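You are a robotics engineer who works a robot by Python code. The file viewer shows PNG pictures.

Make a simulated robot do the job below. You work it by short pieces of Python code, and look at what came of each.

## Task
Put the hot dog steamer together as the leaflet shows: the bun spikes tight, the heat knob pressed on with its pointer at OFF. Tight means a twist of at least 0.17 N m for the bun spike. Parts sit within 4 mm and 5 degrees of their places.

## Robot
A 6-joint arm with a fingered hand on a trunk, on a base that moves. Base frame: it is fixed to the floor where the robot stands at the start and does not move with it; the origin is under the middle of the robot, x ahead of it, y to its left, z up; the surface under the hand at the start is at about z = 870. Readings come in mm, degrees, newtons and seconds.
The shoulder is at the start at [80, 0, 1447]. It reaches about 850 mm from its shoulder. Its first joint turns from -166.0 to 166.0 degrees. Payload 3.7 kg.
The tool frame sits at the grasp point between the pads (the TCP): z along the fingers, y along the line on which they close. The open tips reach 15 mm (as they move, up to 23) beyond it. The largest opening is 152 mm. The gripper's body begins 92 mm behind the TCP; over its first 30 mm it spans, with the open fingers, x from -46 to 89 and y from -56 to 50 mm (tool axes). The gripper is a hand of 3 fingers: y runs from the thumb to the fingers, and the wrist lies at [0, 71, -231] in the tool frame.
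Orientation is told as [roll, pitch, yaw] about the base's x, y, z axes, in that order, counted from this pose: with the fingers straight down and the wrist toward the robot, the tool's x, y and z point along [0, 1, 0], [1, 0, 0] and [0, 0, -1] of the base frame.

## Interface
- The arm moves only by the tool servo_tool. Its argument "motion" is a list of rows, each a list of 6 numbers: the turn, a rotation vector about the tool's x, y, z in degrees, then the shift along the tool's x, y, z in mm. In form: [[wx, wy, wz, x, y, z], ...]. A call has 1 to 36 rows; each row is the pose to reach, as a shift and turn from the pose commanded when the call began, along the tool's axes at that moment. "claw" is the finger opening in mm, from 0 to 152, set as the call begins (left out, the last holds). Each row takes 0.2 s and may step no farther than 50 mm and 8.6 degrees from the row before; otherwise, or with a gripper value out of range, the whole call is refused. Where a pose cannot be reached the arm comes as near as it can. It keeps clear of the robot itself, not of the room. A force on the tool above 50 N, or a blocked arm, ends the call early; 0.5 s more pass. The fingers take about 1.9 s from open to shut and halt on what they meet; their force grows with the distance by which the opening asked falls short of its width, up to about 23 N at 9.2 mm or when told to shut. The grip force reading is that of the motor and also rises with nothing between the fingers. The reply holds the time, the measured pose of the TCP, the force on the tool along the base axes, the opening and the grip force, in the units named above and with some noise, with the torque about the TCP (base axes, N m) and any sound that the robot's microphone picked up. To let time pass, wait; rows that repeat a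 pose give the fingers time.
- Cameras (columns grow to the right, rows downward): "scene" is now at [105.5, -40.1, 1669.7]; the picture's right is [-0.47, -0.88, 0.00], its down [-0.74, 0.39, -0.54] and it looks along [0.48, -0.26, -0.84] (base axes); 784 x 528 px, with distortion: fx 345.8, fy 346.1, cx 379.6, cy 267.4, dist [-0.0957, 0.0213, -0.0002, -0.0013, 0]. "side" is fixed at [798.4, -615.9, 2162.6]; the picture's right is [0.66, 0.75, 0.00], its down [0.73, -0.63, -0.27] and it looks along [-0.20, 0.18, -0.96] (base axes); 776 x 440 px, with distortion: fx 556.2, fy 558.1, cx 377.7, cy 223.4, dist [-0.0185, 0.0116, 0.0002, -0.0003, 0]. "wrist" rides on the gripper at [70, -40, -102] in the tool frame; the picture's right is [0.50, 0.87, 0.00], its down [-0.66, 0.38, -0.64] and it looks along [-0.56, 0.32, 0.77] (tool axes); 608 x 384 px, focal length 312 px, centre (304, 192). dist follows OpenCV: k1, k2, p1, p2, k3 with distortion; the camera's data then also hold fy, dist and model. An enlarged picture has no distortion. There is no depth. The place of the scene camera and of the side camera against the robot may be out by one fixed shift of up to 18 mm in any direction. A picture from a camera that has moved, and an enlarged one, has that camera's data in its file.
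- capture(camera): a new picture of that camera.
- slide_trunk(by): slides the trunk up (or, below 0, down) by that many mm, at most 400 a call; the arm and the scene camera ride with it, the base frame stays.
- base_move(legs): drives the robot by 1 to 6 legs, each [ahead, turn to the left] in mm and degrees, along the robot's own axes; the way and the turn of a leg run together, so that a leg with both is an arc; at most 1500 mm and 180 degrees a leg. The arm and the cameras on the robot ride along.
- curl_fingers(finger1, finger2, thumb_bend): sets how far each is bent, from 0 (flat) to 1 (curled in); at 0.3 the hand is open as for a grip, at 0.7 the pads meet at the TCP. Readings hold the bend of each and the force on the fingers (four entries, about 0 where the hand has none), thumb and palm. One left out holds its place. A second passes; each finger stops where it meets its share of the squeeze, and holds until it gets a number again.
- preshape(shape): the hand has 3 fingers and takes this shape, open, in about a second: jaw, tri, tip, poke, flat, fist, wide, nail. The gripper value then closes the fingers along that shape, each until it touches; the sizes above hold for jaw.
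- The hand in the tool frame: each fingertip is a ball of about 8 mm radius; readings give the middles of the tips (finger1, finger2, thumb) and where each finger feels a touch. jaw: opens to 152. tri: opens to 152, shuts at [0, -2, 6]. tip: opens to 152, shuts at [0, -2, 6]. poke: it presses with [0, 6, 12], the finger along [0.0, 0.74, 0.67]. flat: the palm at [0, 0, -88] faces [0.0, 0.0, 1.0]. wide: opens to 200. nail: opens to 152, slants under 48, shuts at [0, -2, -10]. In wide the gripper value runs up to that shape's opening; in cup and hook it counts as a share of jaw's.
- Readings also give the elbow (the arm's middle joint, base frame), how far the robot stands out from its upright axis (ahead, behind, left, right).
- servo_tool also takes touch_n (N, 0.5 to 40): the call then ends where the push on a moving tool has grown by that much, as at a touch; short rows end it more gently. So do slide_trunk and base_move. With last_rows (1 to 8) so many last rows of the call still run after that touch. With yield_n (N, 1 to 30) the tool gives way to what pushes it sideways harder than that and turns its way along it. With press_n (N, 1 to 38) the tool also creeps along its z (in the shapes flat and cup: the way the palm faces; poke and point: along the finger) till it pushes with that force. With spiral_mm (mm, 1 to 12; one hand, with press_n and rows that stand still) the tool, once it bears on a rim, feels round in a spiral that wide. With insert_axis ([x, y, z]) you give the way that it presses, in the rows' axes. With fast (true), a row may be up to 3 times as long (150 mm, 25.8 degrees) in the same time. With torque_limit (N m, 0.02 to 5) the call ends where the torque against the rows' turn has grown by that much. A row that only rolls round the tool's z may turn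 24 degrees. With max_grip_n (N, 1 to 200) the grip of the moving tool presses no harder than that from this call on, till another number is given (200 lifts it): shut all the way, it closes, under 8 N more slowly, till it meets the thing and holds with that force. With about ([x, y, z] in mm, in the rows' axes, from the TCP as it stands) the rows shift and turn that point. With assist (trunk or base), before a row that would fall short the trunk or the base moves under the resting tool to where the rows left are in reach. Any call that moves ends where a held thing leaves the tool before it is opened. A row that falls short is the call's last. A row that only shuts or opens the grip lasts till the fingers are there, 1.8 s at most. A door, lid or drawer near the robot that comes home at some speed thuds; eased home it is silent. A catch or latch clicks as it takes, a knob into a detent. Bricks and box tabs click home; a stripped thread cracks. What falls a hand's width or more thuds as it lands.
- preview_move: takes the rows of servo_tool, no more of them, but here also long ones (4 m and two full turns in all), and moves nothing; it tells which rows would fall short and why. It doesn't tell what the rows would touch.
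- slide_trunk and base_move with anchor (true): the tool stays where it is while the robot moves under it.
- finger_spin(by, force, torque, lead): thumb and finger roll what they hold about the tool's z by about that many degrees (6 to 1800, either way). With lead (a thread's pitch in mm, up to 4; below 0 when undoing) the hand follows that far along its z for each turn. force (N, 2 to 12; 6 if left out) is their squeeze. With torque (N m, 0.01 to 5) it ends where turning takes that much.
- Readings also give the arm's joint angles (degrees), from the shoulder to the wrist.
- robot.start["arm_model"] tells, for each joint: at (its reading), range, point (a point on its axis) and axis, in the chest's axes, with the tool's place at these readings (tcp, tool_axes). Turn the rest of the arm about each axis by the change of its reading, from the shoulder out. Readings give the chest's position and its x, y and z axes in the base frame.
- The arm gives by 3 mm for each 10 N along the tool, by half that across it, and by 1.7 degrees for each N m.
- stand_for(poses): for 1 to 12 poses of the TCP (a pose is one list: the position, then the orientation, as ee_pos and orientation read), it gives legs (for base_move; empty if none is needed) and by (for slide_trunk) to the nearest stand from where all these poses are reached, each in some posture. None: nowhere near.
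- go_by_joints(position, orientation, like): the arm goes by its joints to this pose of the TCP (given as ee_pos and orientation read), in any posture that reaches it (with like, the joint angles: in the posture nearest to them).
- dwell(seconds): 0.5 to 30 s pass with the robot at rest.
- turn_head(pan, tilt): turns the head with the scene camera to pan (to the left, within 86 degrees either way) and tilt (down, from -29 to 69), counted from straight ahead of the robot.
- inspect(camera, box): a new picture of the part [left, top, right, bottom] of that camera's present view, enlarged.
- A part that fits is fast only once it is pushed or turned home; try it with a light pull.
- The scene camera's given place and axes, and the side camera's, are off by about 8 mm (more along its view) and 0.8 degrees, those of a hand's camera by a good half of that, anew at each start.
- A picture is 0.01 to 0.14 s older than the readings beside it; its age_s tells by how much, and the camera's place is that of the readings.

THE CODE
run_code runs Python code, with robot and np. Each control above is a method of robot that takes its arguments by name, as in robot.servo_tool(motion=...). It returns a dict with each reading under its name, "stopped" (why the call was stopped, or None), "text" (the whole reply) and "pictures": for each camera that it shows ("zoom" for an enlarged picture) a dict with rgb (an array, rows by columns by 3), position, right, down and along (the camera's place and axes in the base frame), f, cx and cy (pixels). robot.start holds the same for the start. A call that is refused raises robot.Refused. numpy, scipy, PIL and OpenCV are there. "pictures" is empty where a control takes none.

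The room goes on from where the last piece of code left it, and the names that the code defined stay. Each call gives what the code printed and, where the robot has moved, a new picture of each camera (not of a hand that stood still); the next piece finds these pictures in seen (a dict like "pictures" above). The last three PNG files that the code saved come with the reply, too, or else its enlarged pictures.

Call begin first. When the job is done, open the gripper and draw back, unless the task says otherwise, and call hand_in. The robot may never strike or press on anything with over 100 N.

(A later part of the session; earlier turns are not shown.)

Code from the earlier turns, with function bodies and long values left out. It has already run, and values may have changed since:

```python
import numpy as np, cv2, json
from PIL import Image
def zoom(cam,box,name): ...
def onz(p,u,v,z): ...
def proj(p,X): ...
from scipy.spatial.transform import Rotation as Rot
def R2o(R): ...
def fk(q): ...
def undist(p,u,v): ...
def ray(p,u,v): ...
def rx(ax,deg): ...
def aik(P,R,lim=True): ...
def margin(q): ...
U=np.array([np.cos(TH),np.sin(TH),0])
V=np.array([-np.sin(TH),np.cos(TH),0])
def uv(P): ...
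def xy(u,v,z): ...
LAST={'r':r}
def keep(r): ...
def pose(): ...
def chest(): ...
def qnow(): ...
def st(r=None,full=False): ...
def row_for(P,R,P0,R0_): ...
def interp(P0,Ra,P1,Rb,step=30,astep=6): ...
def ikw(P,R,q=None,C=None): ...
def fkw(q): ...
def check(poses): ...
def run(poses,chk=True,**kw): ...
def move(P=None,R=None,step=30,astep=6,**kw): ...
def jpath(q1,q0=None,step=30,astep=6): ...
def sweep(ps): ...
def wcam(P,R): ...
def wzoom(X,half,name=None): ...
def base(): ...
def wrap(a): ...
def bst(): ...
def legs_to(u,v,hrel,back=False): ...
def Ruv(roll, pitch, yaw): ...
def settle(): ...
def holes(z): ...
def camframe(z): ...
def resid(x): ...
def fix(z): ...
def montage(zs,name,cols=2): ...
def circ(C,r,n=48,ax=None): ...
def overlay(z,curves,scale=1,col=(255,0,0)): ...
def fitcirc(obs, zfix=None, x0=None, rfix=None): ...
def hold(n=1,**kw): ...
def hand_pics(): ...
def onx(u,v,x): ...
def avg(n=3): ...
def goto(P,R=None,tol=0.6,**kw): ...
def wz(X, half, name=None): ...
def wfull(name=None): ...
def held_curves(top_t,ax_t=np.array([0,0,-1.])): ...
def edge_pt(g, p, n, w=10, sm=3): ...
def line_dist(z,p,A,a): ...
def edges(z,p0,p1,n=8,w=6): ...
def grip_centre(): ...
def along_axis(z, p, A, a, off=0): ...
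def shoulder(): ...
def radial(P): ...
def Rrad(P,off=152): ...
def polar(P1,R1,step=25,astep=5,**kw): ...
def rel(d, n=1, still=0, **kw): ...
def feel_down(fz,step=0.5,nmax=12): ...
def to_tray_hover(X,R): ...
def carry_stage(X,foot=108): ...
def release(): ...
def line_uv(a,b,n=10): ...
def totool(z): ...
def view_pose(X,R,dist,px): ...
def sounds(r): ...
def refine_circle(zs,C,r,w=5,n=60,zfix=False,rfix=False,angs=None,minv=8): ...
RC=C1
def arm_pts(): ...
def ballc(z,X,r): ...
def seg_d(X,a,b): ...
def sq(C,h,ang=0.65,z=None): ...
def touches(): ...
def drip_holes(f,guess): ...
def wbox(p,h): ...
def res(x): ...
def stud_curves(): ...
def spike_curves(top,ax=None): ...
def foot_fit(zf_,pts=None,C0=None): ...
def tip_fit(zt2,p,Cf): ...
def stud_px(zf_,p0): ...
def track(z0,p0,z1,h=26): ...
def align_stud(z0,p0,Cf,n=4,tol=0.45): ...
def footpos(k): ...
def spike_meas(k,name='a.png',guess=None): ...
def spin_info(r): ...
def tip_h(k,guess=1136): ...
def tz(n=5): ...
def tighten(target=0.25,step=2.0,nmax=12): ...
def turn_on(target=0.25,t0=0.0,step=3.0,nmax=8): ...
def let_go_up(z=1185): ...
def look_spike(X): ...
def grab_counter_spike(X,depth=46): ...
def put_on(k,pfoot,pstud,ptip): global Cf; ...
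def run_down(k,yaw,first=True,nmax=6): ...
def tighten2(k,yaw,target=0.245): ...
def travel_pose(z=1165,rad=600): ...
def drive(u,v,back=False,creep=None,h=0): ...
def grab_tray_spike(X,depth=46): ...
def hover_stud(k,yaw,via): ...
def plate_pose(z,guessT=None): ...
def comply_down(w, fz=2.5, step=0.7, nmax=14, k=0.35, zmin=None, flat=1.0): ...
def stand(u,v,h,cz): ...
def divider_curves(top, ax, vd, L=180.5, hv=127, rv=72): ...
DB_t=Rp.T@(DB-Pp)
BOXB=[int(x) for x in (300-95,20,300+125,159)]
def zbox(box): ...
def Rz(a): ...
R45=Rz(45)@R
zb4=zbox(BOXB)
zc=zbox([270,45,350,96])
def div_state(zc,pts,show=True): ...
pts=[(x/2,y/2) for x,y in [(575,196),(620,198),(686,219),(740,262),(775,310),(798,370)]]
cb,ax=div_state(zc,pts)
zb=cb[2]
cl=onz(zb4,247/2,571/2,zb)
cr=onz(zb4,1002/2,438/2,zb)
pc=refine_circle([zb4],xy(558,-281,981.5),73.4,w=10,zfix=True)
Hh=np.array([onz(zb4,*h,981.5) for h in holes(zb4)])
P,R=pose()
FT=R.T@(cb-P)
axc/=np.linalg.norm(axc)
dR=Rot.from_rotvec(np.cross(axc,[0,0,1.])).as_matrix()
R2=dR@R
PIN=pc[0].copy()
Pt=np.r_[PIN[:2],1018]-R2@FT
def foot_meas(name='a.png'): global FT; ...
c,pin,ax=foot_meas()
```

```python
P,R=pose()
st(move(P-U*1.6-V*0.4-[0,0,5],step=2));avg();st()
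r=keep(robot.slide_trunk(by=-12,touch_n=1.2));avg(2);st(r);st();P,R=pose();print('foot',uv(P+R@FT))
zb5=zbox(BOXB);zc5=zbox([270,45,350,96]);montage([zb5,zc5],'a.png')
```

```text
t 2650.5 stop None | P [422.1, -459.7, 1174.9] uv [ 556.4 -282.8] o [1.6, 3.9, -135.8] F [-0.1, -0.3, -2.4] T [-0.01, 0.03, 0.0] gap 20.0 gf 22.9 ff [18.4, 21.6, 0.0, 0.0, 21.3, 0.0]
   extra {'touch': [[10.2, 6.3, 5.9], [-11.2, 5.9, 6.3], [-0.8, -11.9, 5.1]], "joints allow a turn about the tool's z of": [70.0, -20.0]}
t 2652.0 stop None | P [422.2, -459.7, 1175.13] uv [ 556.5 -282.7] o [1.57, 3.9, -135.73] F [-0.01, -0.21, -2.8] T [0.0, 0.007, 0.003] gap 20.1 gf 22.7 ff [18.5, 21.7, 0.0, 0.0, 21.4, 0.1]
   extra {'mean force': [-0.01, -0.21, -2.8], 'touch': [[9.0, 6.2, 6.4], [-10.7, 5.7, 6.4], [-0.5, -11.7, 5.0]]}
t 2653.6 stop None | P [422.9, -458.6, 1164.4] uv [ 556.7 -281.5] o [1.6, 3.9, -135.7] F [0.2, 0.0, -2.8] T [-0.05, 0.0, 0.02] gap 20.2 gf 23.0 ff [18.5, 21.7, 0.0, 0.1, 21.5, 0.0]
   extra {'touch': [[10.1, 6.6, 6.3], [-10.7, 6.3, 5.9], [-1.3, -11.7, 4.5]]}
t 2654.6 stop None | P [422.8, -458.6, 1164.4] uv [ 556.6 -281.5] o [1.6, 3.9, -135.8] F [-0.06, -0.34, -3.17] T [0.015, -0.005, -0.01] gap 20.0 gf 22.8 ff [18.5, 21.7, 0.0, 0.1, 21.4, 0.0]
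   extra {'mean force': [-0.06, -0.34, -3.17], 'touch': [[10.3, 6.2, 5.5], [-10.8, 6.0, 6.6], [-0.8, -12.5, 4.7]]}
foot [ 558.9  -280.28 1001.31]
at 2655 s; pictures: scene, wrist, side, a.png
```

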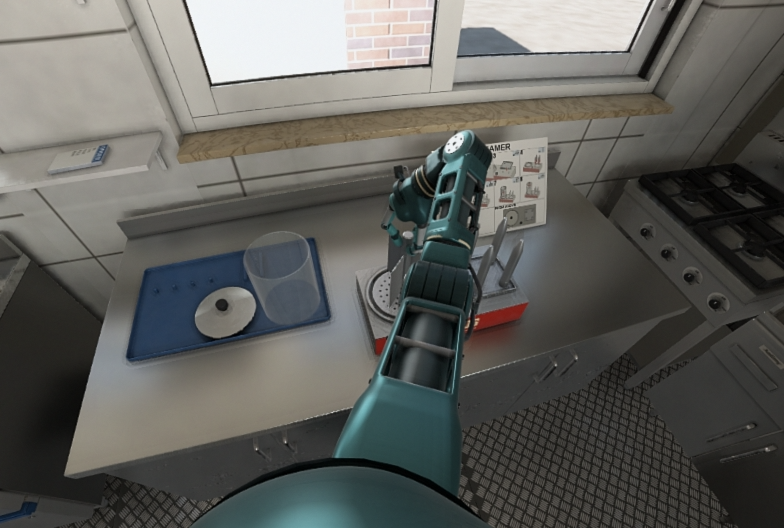

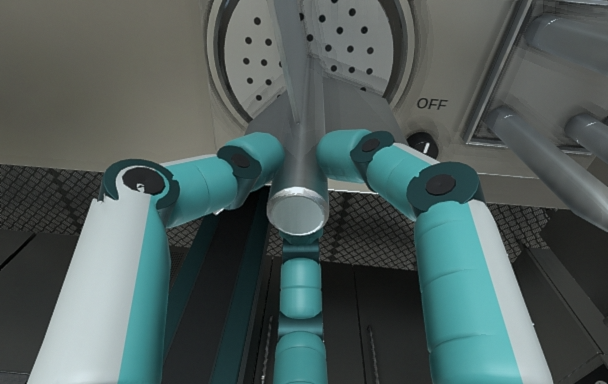

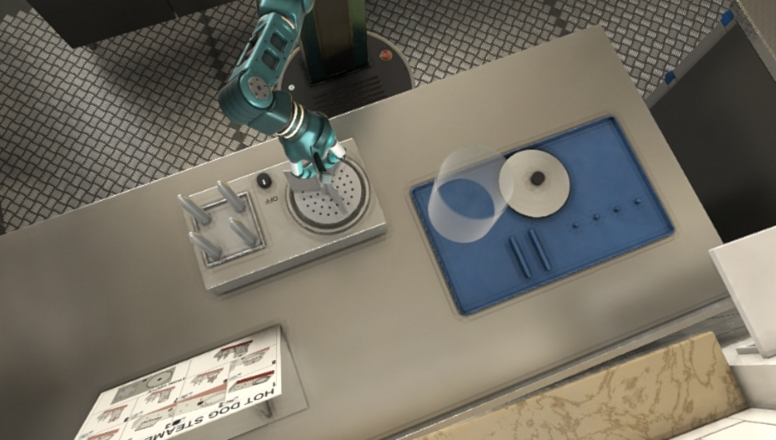

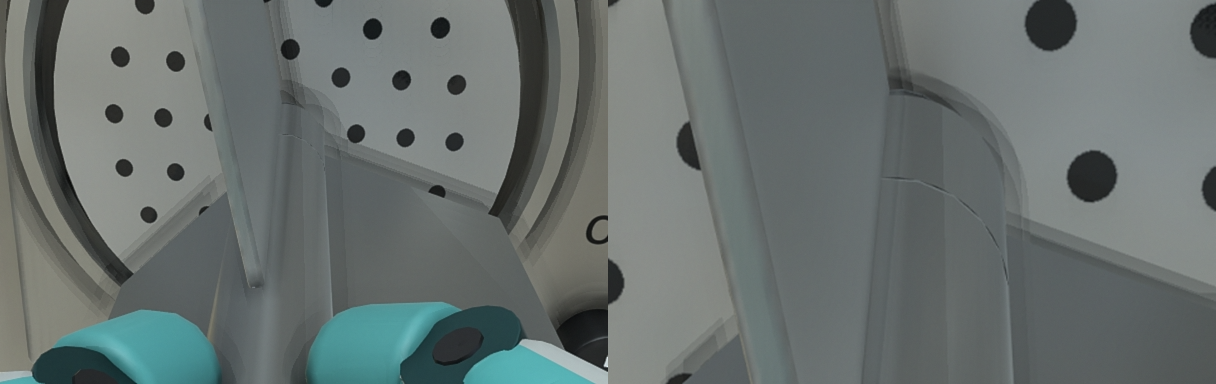

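```python
r=keep(robot.slide_trunk(by=-12,touch_n=1.5));avg(2);st(r);st();P,R=pose();print('foot',uv(P+R@FT))
assert not r['stopped']
ft=P+R@FT
ps=[(ft+Rz(a)@(P-ft),Rz(a)@R) for a in np.linspace(1,14.3,14)]
print(ikw(*ps[-1]))
r=run(ps);avg(2);st();P,R=pose();print('foot',uv(P+R@FT),qnow())
zb5=zbox(BOXB);zc5=zbox([270,45,350,96]);montage([zb5,zc5],'a.png')
```

```text
t 2656.1 stop None | P [423.1, -457.8, 1151.6] uv [ 556.6 -280.6] o [1.7, 3.9, -135.8] F [0.6, -0.2, -3.3] T [0.01, 0.01, 0.01] gap 19.9 gf 23.2 ff [18.3, 21.4, 0.0, 0.0, 21.2, 0.1]
   extra {'touch': [[9.9, 6.4, 6.7], [-11.5, 5.8, 6.5], [-0.7, -12.6, 4.0]]}
t 2657.2 stop None | P [423.1, -457.9, 1151.5] uv [ 556.7 -280.7] o [1.6, 3.95, -135.8] F [-0.2, -0.26, -2.54] T [-0.04, -0.025, 0.02] gap 20.0 gf 23.0 ff [18.4, 21.6, 0.0, 0.1, 21.1, 0.0]
   extra {'mean force': [-0.2, -0.26, -2.54], 'touch': [[9.6, 6.5, 5.9], [-11.2, 5.8, 5.7], [-1.3, -12.1, 4.7]]}
foot [ 559.   -279.39  988.41]
[  30.89   67.64   34.54   45.12 -110.87   83.63]
t 2661.6 stop None | P [423.9, -459.2, 1150.95] uv [ 557.9 -281.7] o [1.7, 3.9, -121.9] F [-0.2, 0.14, -2.58] T [-0.005, -0.01, -0.01] gap 20.4 gf 23.3 ff [18.2, 21.7, 0.0, 0.1, 21.6, 0.1]
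   extra {'mean force': [-0.2, 0.14, -2.58], 'touch': [[10.0, 5.6, 6.6], [-11.5, 5.5, 6.0], [-1.1, -11.8, 5.2]]}
foot [ 560.06 -280.    987.86] [  30.8   67.6   34.4   45.1 -110.4   83.8]
at 2662 s; pictures: scene, wrist, side, a.png
```

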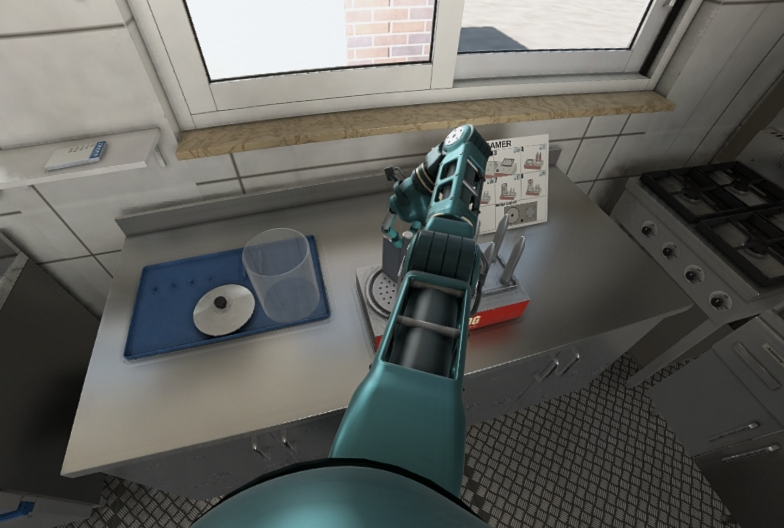

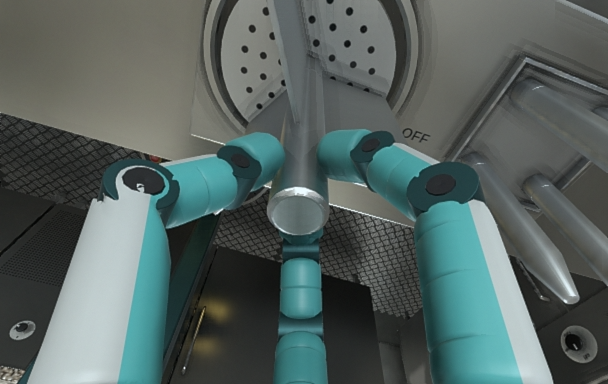

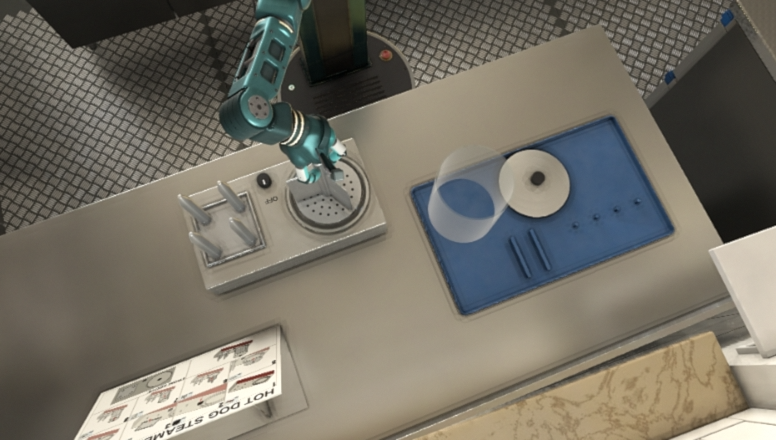

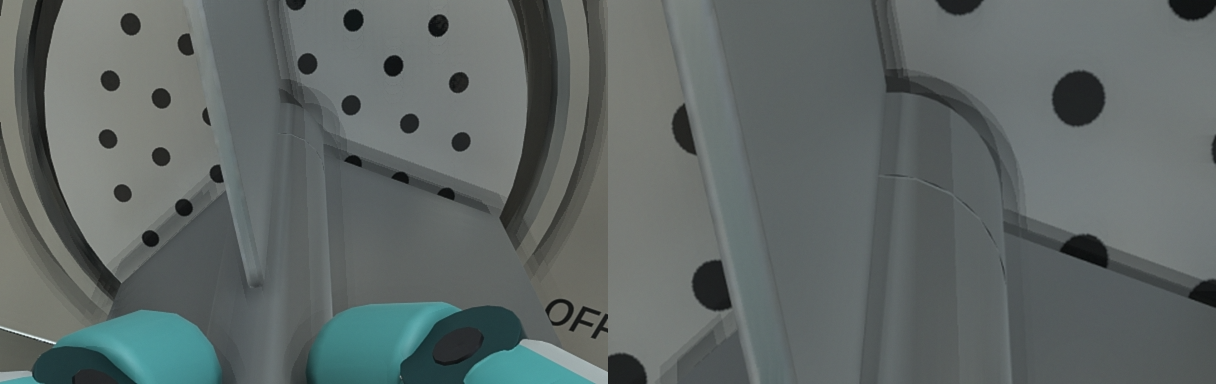

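```python
r=keep(robot.slide_trunk(by=-4,touch_n=1.5));avg(2);st()
print(comply_down(2.75,fz=5.0,step=0.8,zmin=1139))
P,R=pose();print('foot',uv(P+R@FT))
zb5=zbox(BOXB);zc5=zbox([270,45,350,96]);montage([zb5,zc5],'a.png')
```

```text
t 2663.6 stop None | P [424.0, -459.3, 1146.75] uv [ 558.  -281.7] o [1.7, 3.9, -121.9] F [-0.06, -0.06, -2.79] T [-0.02, -0.015, -0.005] gap 20.5 gf 23.3 ff [18.9, 21.8, 0.1, 0.0, 22.0, 0.1]
   extra {'mean force': [-0.06, -0.06, -2.79], 'touch': [[9.8, 5.6, 6.5], [-11.6, 6.0, 6.1], [-1.1, -12.6, 5.5]]}
  uvz [ 558.  -281.7 1146.8] [0.1, 0.3, -2.66] [0.01, 0.01, 0.005]
  uvz [ 556.9 -282.3 1145. ] [-0.27, -0.02, -2.86] [-0.01, 0.0, 0.015]
  uvz [ 556.  -281.7 1144.6] [0.44, 0.35, -2.31] [-0.025, 0.01, -0.015]
  uvz [ 556.1 -281.5 1144.3] [0.34, 0.92, -0.43] [-0.025, 0.015, -0.005]
  uvz [ 556.6 -282.5 1143.7] [0.32, 0.84, -0.06] [-0.03, 0.03, 0.01]
  uvz [ 556.6 -280.7 1144.2] [0.77, 0.9, 1.08] [0.0, 0.015, 0.015]
  uvz [ 556.6 -280.4 1144.1] [0.57, -0.02, 2.92] [-0.03, 0.04, -0.02]
True
foot [ 559.03 -278.84  981.02]
at 2676 s; pictures: scene, wrist, side, a.png
```

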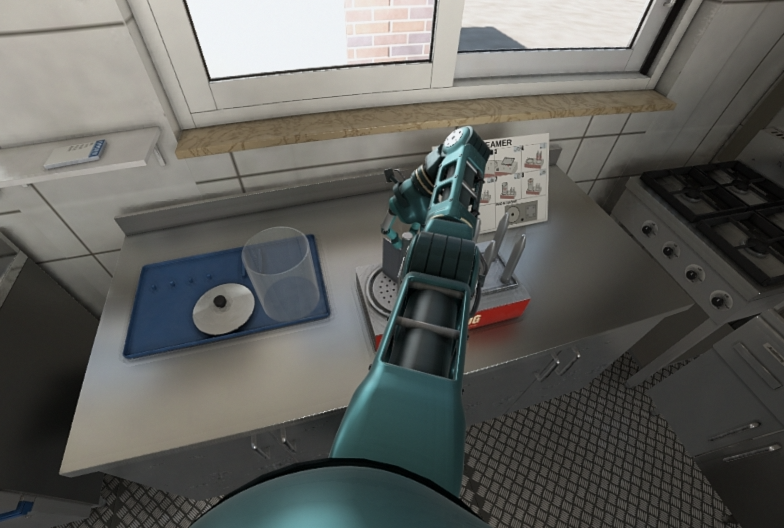

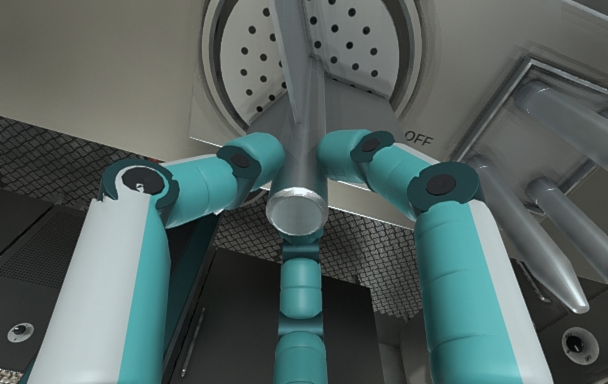

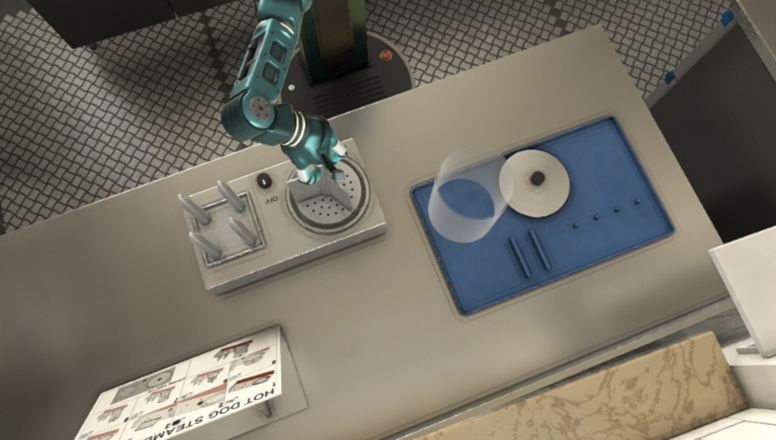

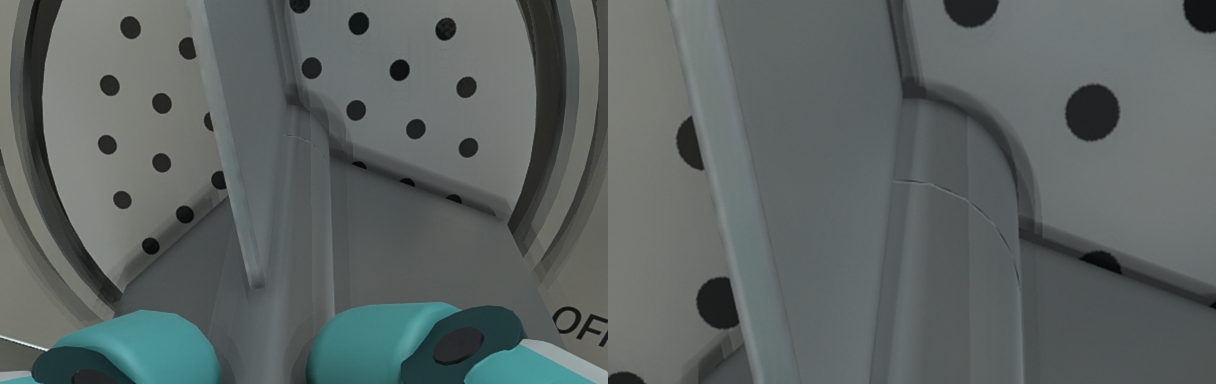

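```python
hold(3,claw=0,max_grip_n=3);hold(3,claw=30);hold(3,claw=46);avg();st()
r=keep(robot.slide_trunk(by=float(1478-chest()[0][2]),touch_n=2));st(r);assert not r['stopped']
avg();P,R=pose()
Rn=Ruv(0,0,215)
r=move(np.r_[P[:2],1192],Rz(-10)@R,step=5,astep=3,touch_n=3);st(r);assert not r['stopped']
r=move(np.r_[P[:2],1225],Rn,step=8,astep=4,touch_n=3);st(r);avg()
e1=wfull();topD=xy(558.5,-281,1162)
vd=U*np.cos(np.radians(-89.4))+V*np.sin(np.radians(-89.4))
Image.fromarray(overlay(e1,divider_curves(topD,np.array([0,0,1.]),vd)+[circ(xy(558.5,-281,981.5),74)],2)).save('a.png')
```

```text
t 2682.6 stop None | P [422.9, -458.5, 1145.6] uv [ 556.7 -281.4] o [1.8, 3.9, -121.9] F [-0.12, -0.12, -0.06] T [0.027, 0.0, -0.01] gap 43.8 gf 0.0 ff [0.0, 0.0, 0.1, 0.1, 0.1, 0.0]
   extra {'mean force': [-0.12, -0.12, -0.06]}
t 2684.9 stop None | P [423.2, -458.7, 1172.8] uv [ 557.  -281.4] o [1.8, 3.9, -121.9] F [-0.4, 0.6, 0.8] T [0.0, 0.0, 0.01] gap 43.8 gf 0.1 ff [0.1, 0.0, 0.1, 0.1, 0.0, 0.1]
t 2687.7 stop None | P [423.6, -457.0, 1193.8] uv [ 556.8 -279.7] o [1.8, 3.9, -131.8] F [-0.8, 0.3, -0.1] T [0.01, -0.01, 0.0] gap 43.8 gf 0.1 ff [0.1, 0.0, 0.0, 0.0, 0.0, 0.0]
   extra {"joints allow a turn about the tool's z of": [80.0, -20.0]}
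t 2689.8 stop None | P [423.1, -460.6, 1224.0] uv [ 557.6 -283.3] o [-0.1, -0.2, -165.5] F [0.5, 0.0, -0.5] T [0.0, 0.03, 0.01] gap 43.8 gf 0.1 ff [0.0, 0.0, 0.1, 0.0, 0.0, 0.0]
   extra {"joints allow a turn about the tool's z of": [40.0, -50.0]}
at 2691 s; pictures: scene, wrist, side, a.png
```

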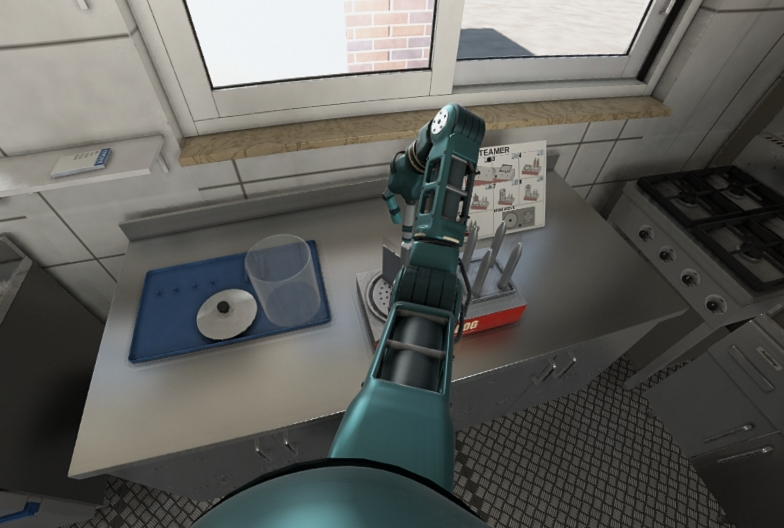

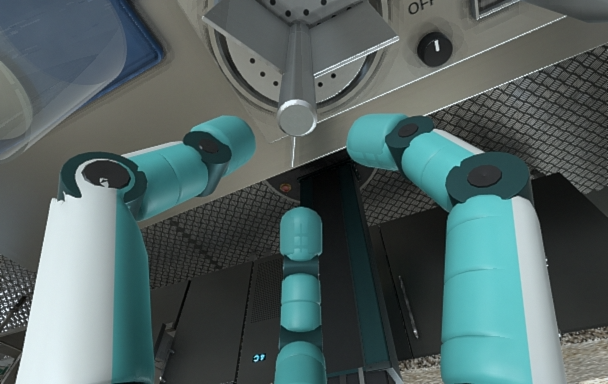

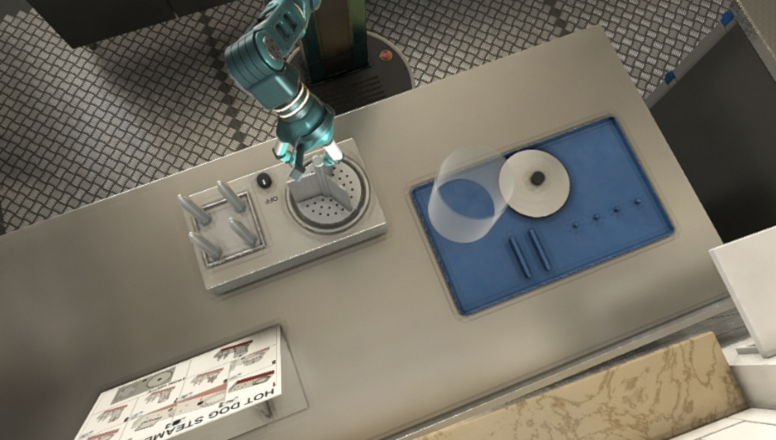

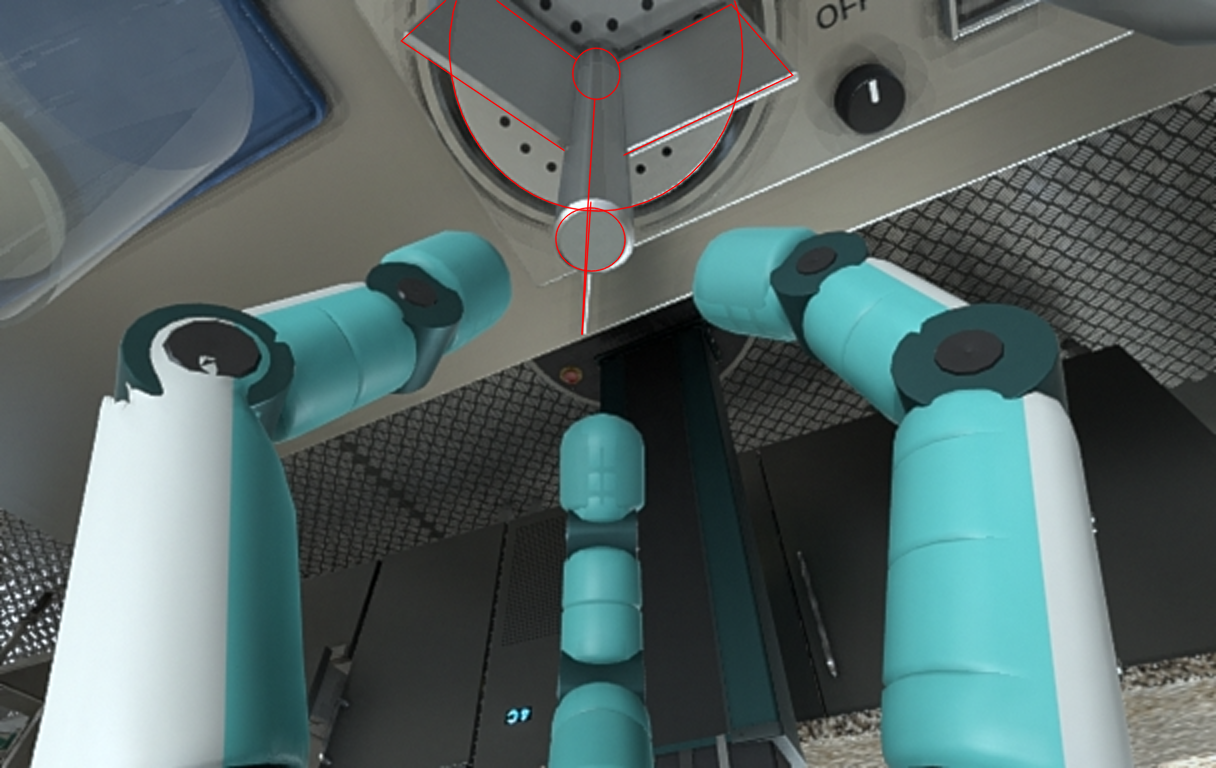

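```python
c,A=chest();S=shoulder()
def yawrange(T,C=None,pit=0):
    ok=[y for y in range(140,300,2) if (lambda q:q is not None and 0<q[5]<170 and q[4]>-113.5 and q[2]>12)(ikw(T,Ruv(0,pit,y),C=C))]
    return (min(ok),max(ok)) if ok else None
for zr in (-300,-200,-150,-125,-110):
    out=[]
    for d in (540,560,580,600,620,640,660):
        T=S+U*d;T[2]=c[2]+zr
        out.append((d,yawrange(T)))
    print(zr,out)
T=S+U*600;T[2]=c[2]-120
q=ikw(T,Ruv(0,0,198));print(q,[(uv(c+A@p)-uv(T)).round(0) for p in fk(q)[2]])
```

```text
-300 [(540, (194, 262)), (560, (192, 272)), (580, (192, 284)), (600, (192, 268)), (620, (190, 252)), (640, (190, 234)), (660, (190, 214))]
-200 [(540, (196, 234)), (560, (196, 248)), (580, (194, 262)), (600, (194, 270)), (620, (192, 254)), (640, (192, 238)), (660, (190, 218))]
-150 [(540, (198, 212)), (560, (196, 236)), (580, (196, 252)), (600, (194, 268)), (620, (194, 250)), (640, (192, 234)), (660, (190, 212))]
-125 [(540, None), (560, (198, 228)), (580, (196, 250)), (600, (194, 264)), (620, (194, 248)), (640, (192, 230)), (660, (190, 206))]
-110 [(540, None), (560, (198, 224)), (580, (196, 248)), (600, (194, 262)), (620, (194, 246)), (640, (192, 228)), (660, (190, 202))]
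[   2.9    73.07   66.48   13.15 -101.06  166.7 ] [array([-600.,   -0.,  218.]), array([-600.,   -0.,  120.]), array([-264.,  -14.,   54.]), array([-183.,  -17.,   95.]), array([-67., -22., 231.]), array([-24.,  -8., 177.])]
at 2691 s; pictures: none, as the robot has not moved
```

```python
T,R=travel_pose(1235,590);st(polar(T,R))
drive(-30,0)
G=xy(676.5,9.2,1074)
print('dG',np.hypot(*(G-shoulder())[:2]),radial(G),'dRC',np.hypot(*(RC-shoulder())[:2]),radial(RC))
r=keep(robot.preshape(shape='wide'));hold(4,claw=196);avg();st();print(LAST['r']['fingertips'])
RG=Rrad(G,204)
st(goto(G+[0,0,110],RG,tol=1.0))
g1=wfull()
Image.fromarray(overlay(g1,[circ(G,81),circ(G-[0,0,200],81)],2)).save('a.png')
```

```text
t 2694.4 stop None | P [478.5, -243.7, 1235.7] uv [533.5 -60.7] o [-0.3, 0.2, -175.1] F [-0.3, -0.1, 0.1] T [-0.01, -0.01, 0.03] gap 43.8 gf 0.1 ff [0.0, 0.0, 0.0, 0.0, 0.0, 0.1]
   extra {"joints allow a turn about the tool's z of": [10.0, -30.0]}
[[0.0, 65.61478991624813], [72.91198154050032, 0.0], [0.0, -66.17035573888674]]
t 2701.4 stop None | P [525.8, -204.6, 1235.9] uv [564.2  -7.5] o [-0.2, 0.2, -176.4] F [0.4, 0.0, -0.2] T [-0.03, 0.0, 0.0] gap 43.8 gf 0.1 ff [0.0, 0.1, 0.0, 0.0, 0.0, 0.0]
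base uv [-26.7  -0.4] head rel -0.7 chest z 1476.2 q [   3.9   47.    99.2   19.3 -108.7  163.8]
dG 624.6115750481393 1.0730325637630538 dRC 577.218166813127 -28.75331446330372
t 2705.5 stop None | P [525.63, -204.83, 1235.9] uv [564.1  -7.8] o [-0.2, 0.2, -176.4] F [0.18, -0.03, -0.01] T [0.023, 0.013, -0.013] gap 195.4 gf 0.2 ff [0.1, 0.0, 0.0, 0.0, 0.1, 0.0]
   extra {'mean force': [0.18, -0.03, -0.01]}
[[91.4, 53.8, -7.0], [-92.1, 53.6, -8.5], [0.2, -106.1, -8.7]]
t 2712.5 stop None | P [635.57, -228.53, 1182.27] uv [675.4   8.5] o [0.0, 0.1, -175.0] F [-0.19, 0.18, -0.27] T [-0.017, -0.01, 0.017] gap 195.3 gf 0.2 ff [0.1, 0.0, 0.0, 0.1, 0.0, 0.0]
   extra {'mean force': [-0.19, 0.18, -0.27]}
at 2712 s; pictures: scene, wrist, side, a.png
```

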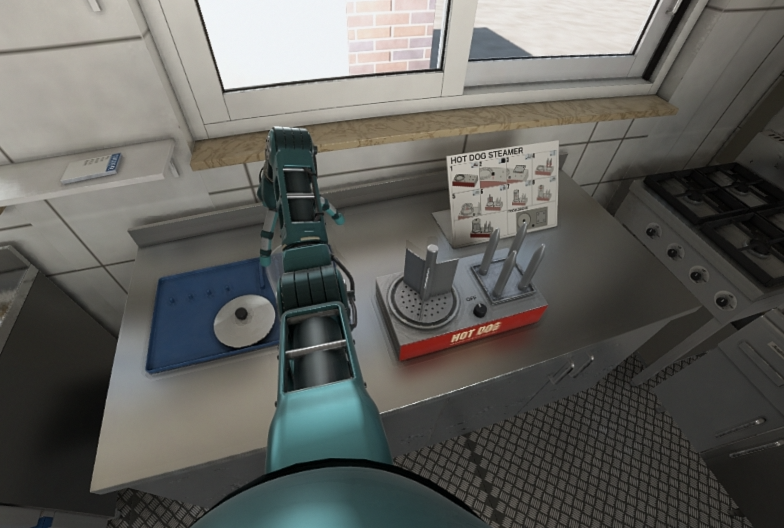

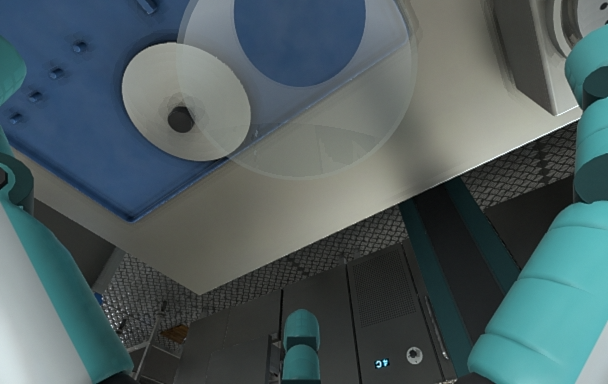

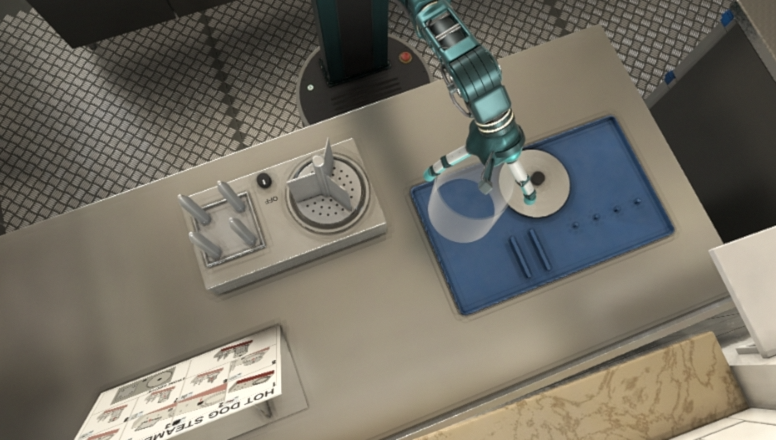

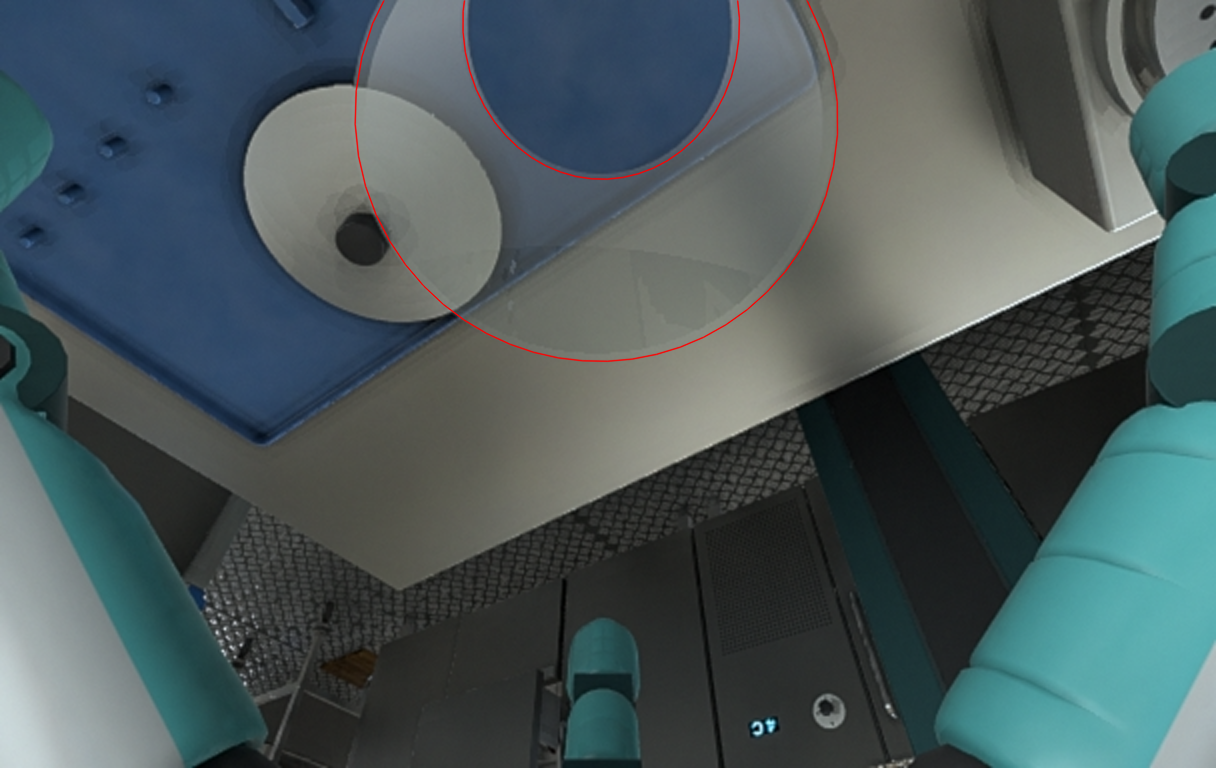

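```python
hold(6,claw=160);avg();print(LAST['r']['fingertips'],{k:v for k,v in LAST['r'].items() if 'finger' in k or 'bend' in k})
P,R=pose()
s=robot.capture(camera='scene')['pictures']['scene'];p=proj(s,P+[0,0,40]);print(p)
za=zoom('scene',[int(p[0]-75),int(p[1]-50),int(p[0]+75),int(p[1]+50)],'a.png')
s=robot.capture(camera='side')['pictures']['side'];p=proj(s,P+[0,0,40]);print(p)
zs=zoom('side',[int(p[0]-90),int(p[1]-51),int(p[0]+90),int(p[1]+51)],'b.png')
w=wfull();Image.fromarray(cv2.resize(w['rgb'],None,fx=2,fy=2)).save('c.png')
```

```text
[[76.9, 44.9, 4.1], [-76.1, 44.3, 3.5], [-0.3, -89.4, 3.0]] {'finger_gap': 157.8, 'bend': [0.27, 0.27, 0.27], 'finger forces': [0.0, 0.0, 0.1, 0.1, 0.1, 0.0], 'fingertips': [[76.9, 44.9, 4.1], [-76.1, 44.3, 3.5], [-0.3, -89.4, 3.0]]}
[287.81 215.57]
[479.76 162.08]
at 2716 s; pictures: scene, wrist, side, a.png, b.png, c.png
```

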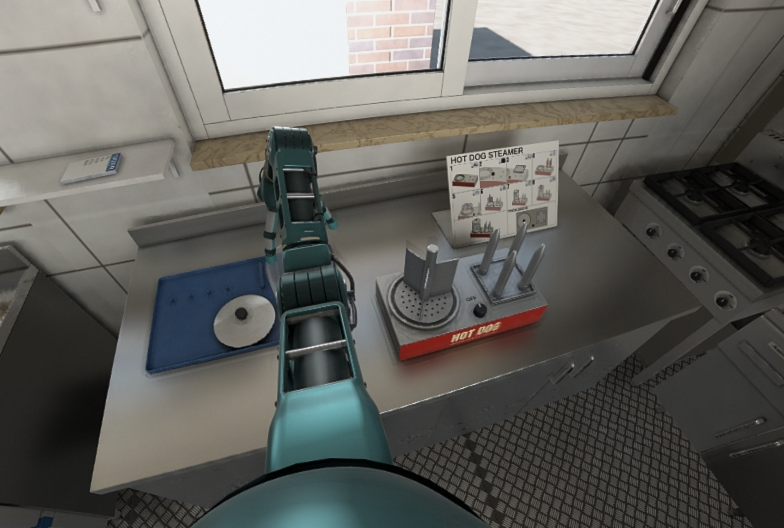

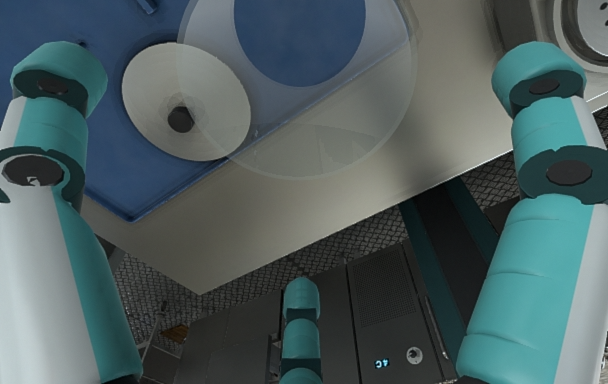

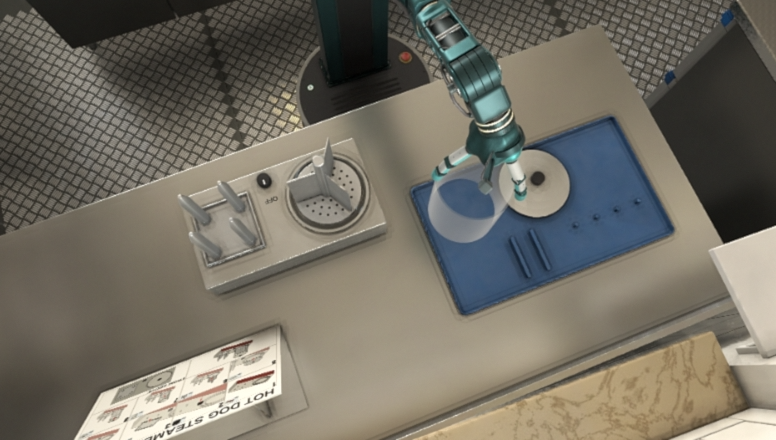

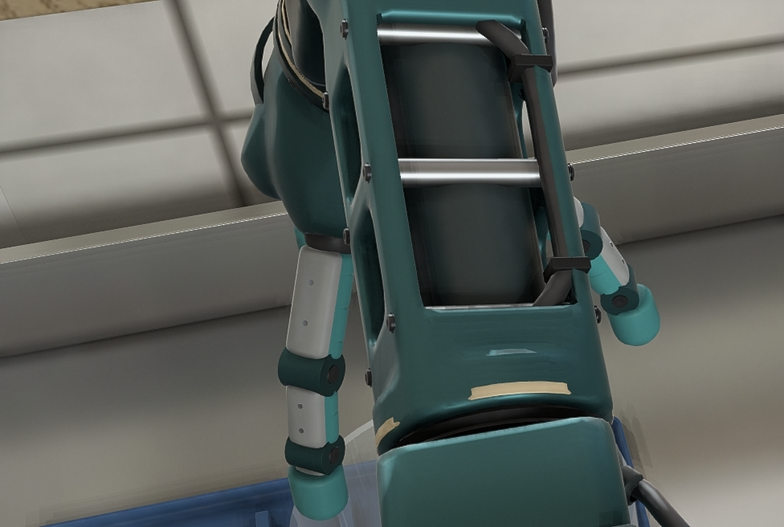

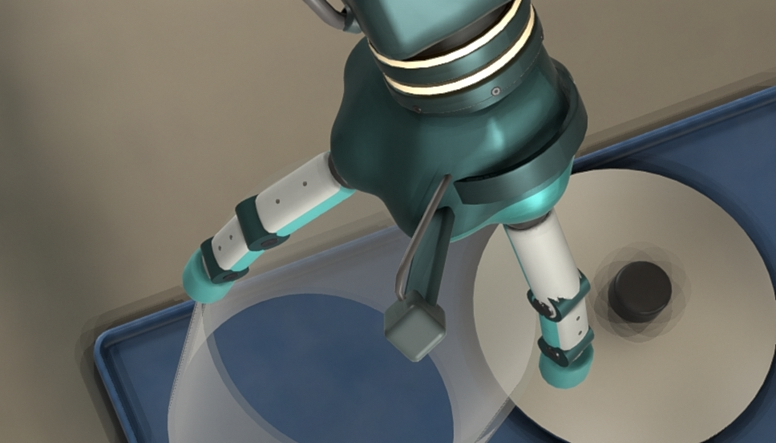

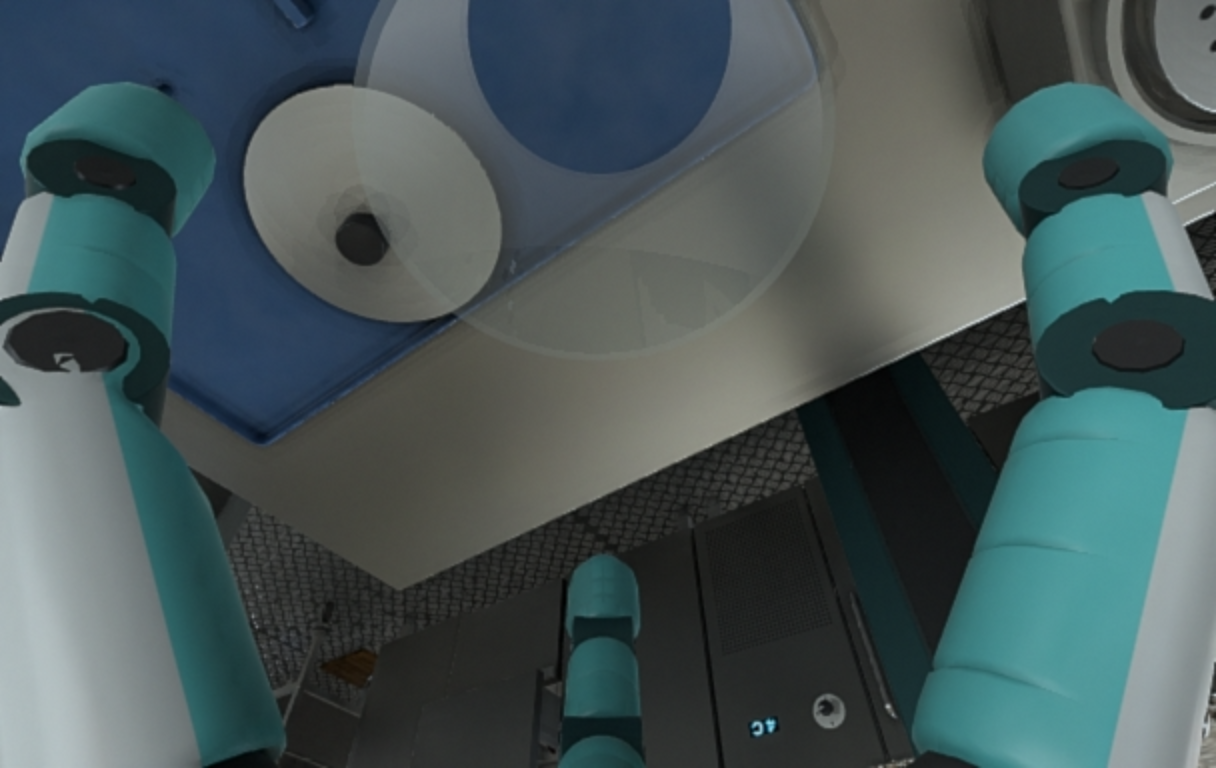

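```python
P,R=w['P'],w['R']
er=np.array([np.cos(np.radians(30)),np.sin(np.radians(30)),0]);et=np.array([0.5,-np.cos(np.radians(30)),0])
def onplane(px,off):
    o,d=ray(w,px[0]/2,px[1]/2);o=R.T@(o-P);d=R.T@d
    s=(off-o@et)/(d@et);X=o+s*d
    return round(X@er,1),round(X[2],1)
for nm,px,off in [('distal cap',(1088,171),11),('mid cap',(1138,345),12),('tip far edge',(1075,83),3),('tip inner',(984,160),2),('distal link inner',(1022,240),2),('mid inner',(1022,285),2),('knuckle inner',(1040,390),4),('prox inner',(990,490),2),('prox inner2',(935,660),2)]:
    print(nm,onplane(px,off))
```

```text
distal cap (np.float64(84.5), np.float64(-19.5))
mid cap (np.float64(71.9), np.float64(-51.9))
tip far edge (np.float64(101.7), np.float64(17.7))
tip inner (np.float64(82.1), np.float64(8.8))
distal link inner (np.float64(76.5), np.float64(-16.5))
mid inner (np.float64(72.0), np.float64(-25.9))
knuckle inner (np.float64(64.5), np.float64(-46.5))
prox inner (np.float64(54.3), np.float64(-56.2))
prox inner2 (np.float64(41.7), np.float64(-72.9))
at 2716 s; pictures: none, as the robot has not moved
```

```python
hold(6,claw=198)
st(keep(robot.slide_trunk(by=-85,touch_n=3)));avg();st()
g2=wfull()
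cA=refine_circle([g2],G,81,w=5,zfix=True,minv=3);print(uv(cA[0]),cA[1:])
cB=refine_circle([g2],G-[0,0,199.5],77,w=4,zfix=True,minv=5);print(uv(cB[0]),cB[1:])
Image.fromarray(overlay(g2,[circ(cA[0],cA[1]),circ(cB[0],cB[1])],2)).save('a.png')
Image.fromarray(cv2.resize(g2['rgb'],None,fx=2,fy=2,interpolation=cv2.INTER_CUBIC)).save('b.png')
```

```text
t 2723.9 stop None | P [637.0, -228.2, 1098.2] uv [676.6   9.3] o [0.0, 0.1, -175.0] F [0.0, 0.4, 0.0] T [-0.01, -0.01, 0.0] gap 195.5 gf 0.1 ff [0.1, 0.1, 0.1, 0.1, 0.1, 0.1]
t 2725.5 stop None | P [637.03, -228.2, 1098.03] uv [676.6   9.3] o [0.0, 0.1, -175.0] F [0.05, -0.03, -0.04] T [0.003, 0.013, 0.003] gap 195.5 gf 0.0 ff [0.0, 0.1, 0.0, 0.0, 0.1, 0.0]
   extra {'mean force': [0.05, -0.03, -0.04]}
[ 678.31    9.85 1074.  ] (np.float64(80.48633001581365), 0.015697970877880607, 41)
[677.91  10.28 874.5 ] (np.float64(77.12777031824136), 0.012719174466923278, 37)
at 2725 s; pictures: scene, wrist, side, a.png, b.png
```

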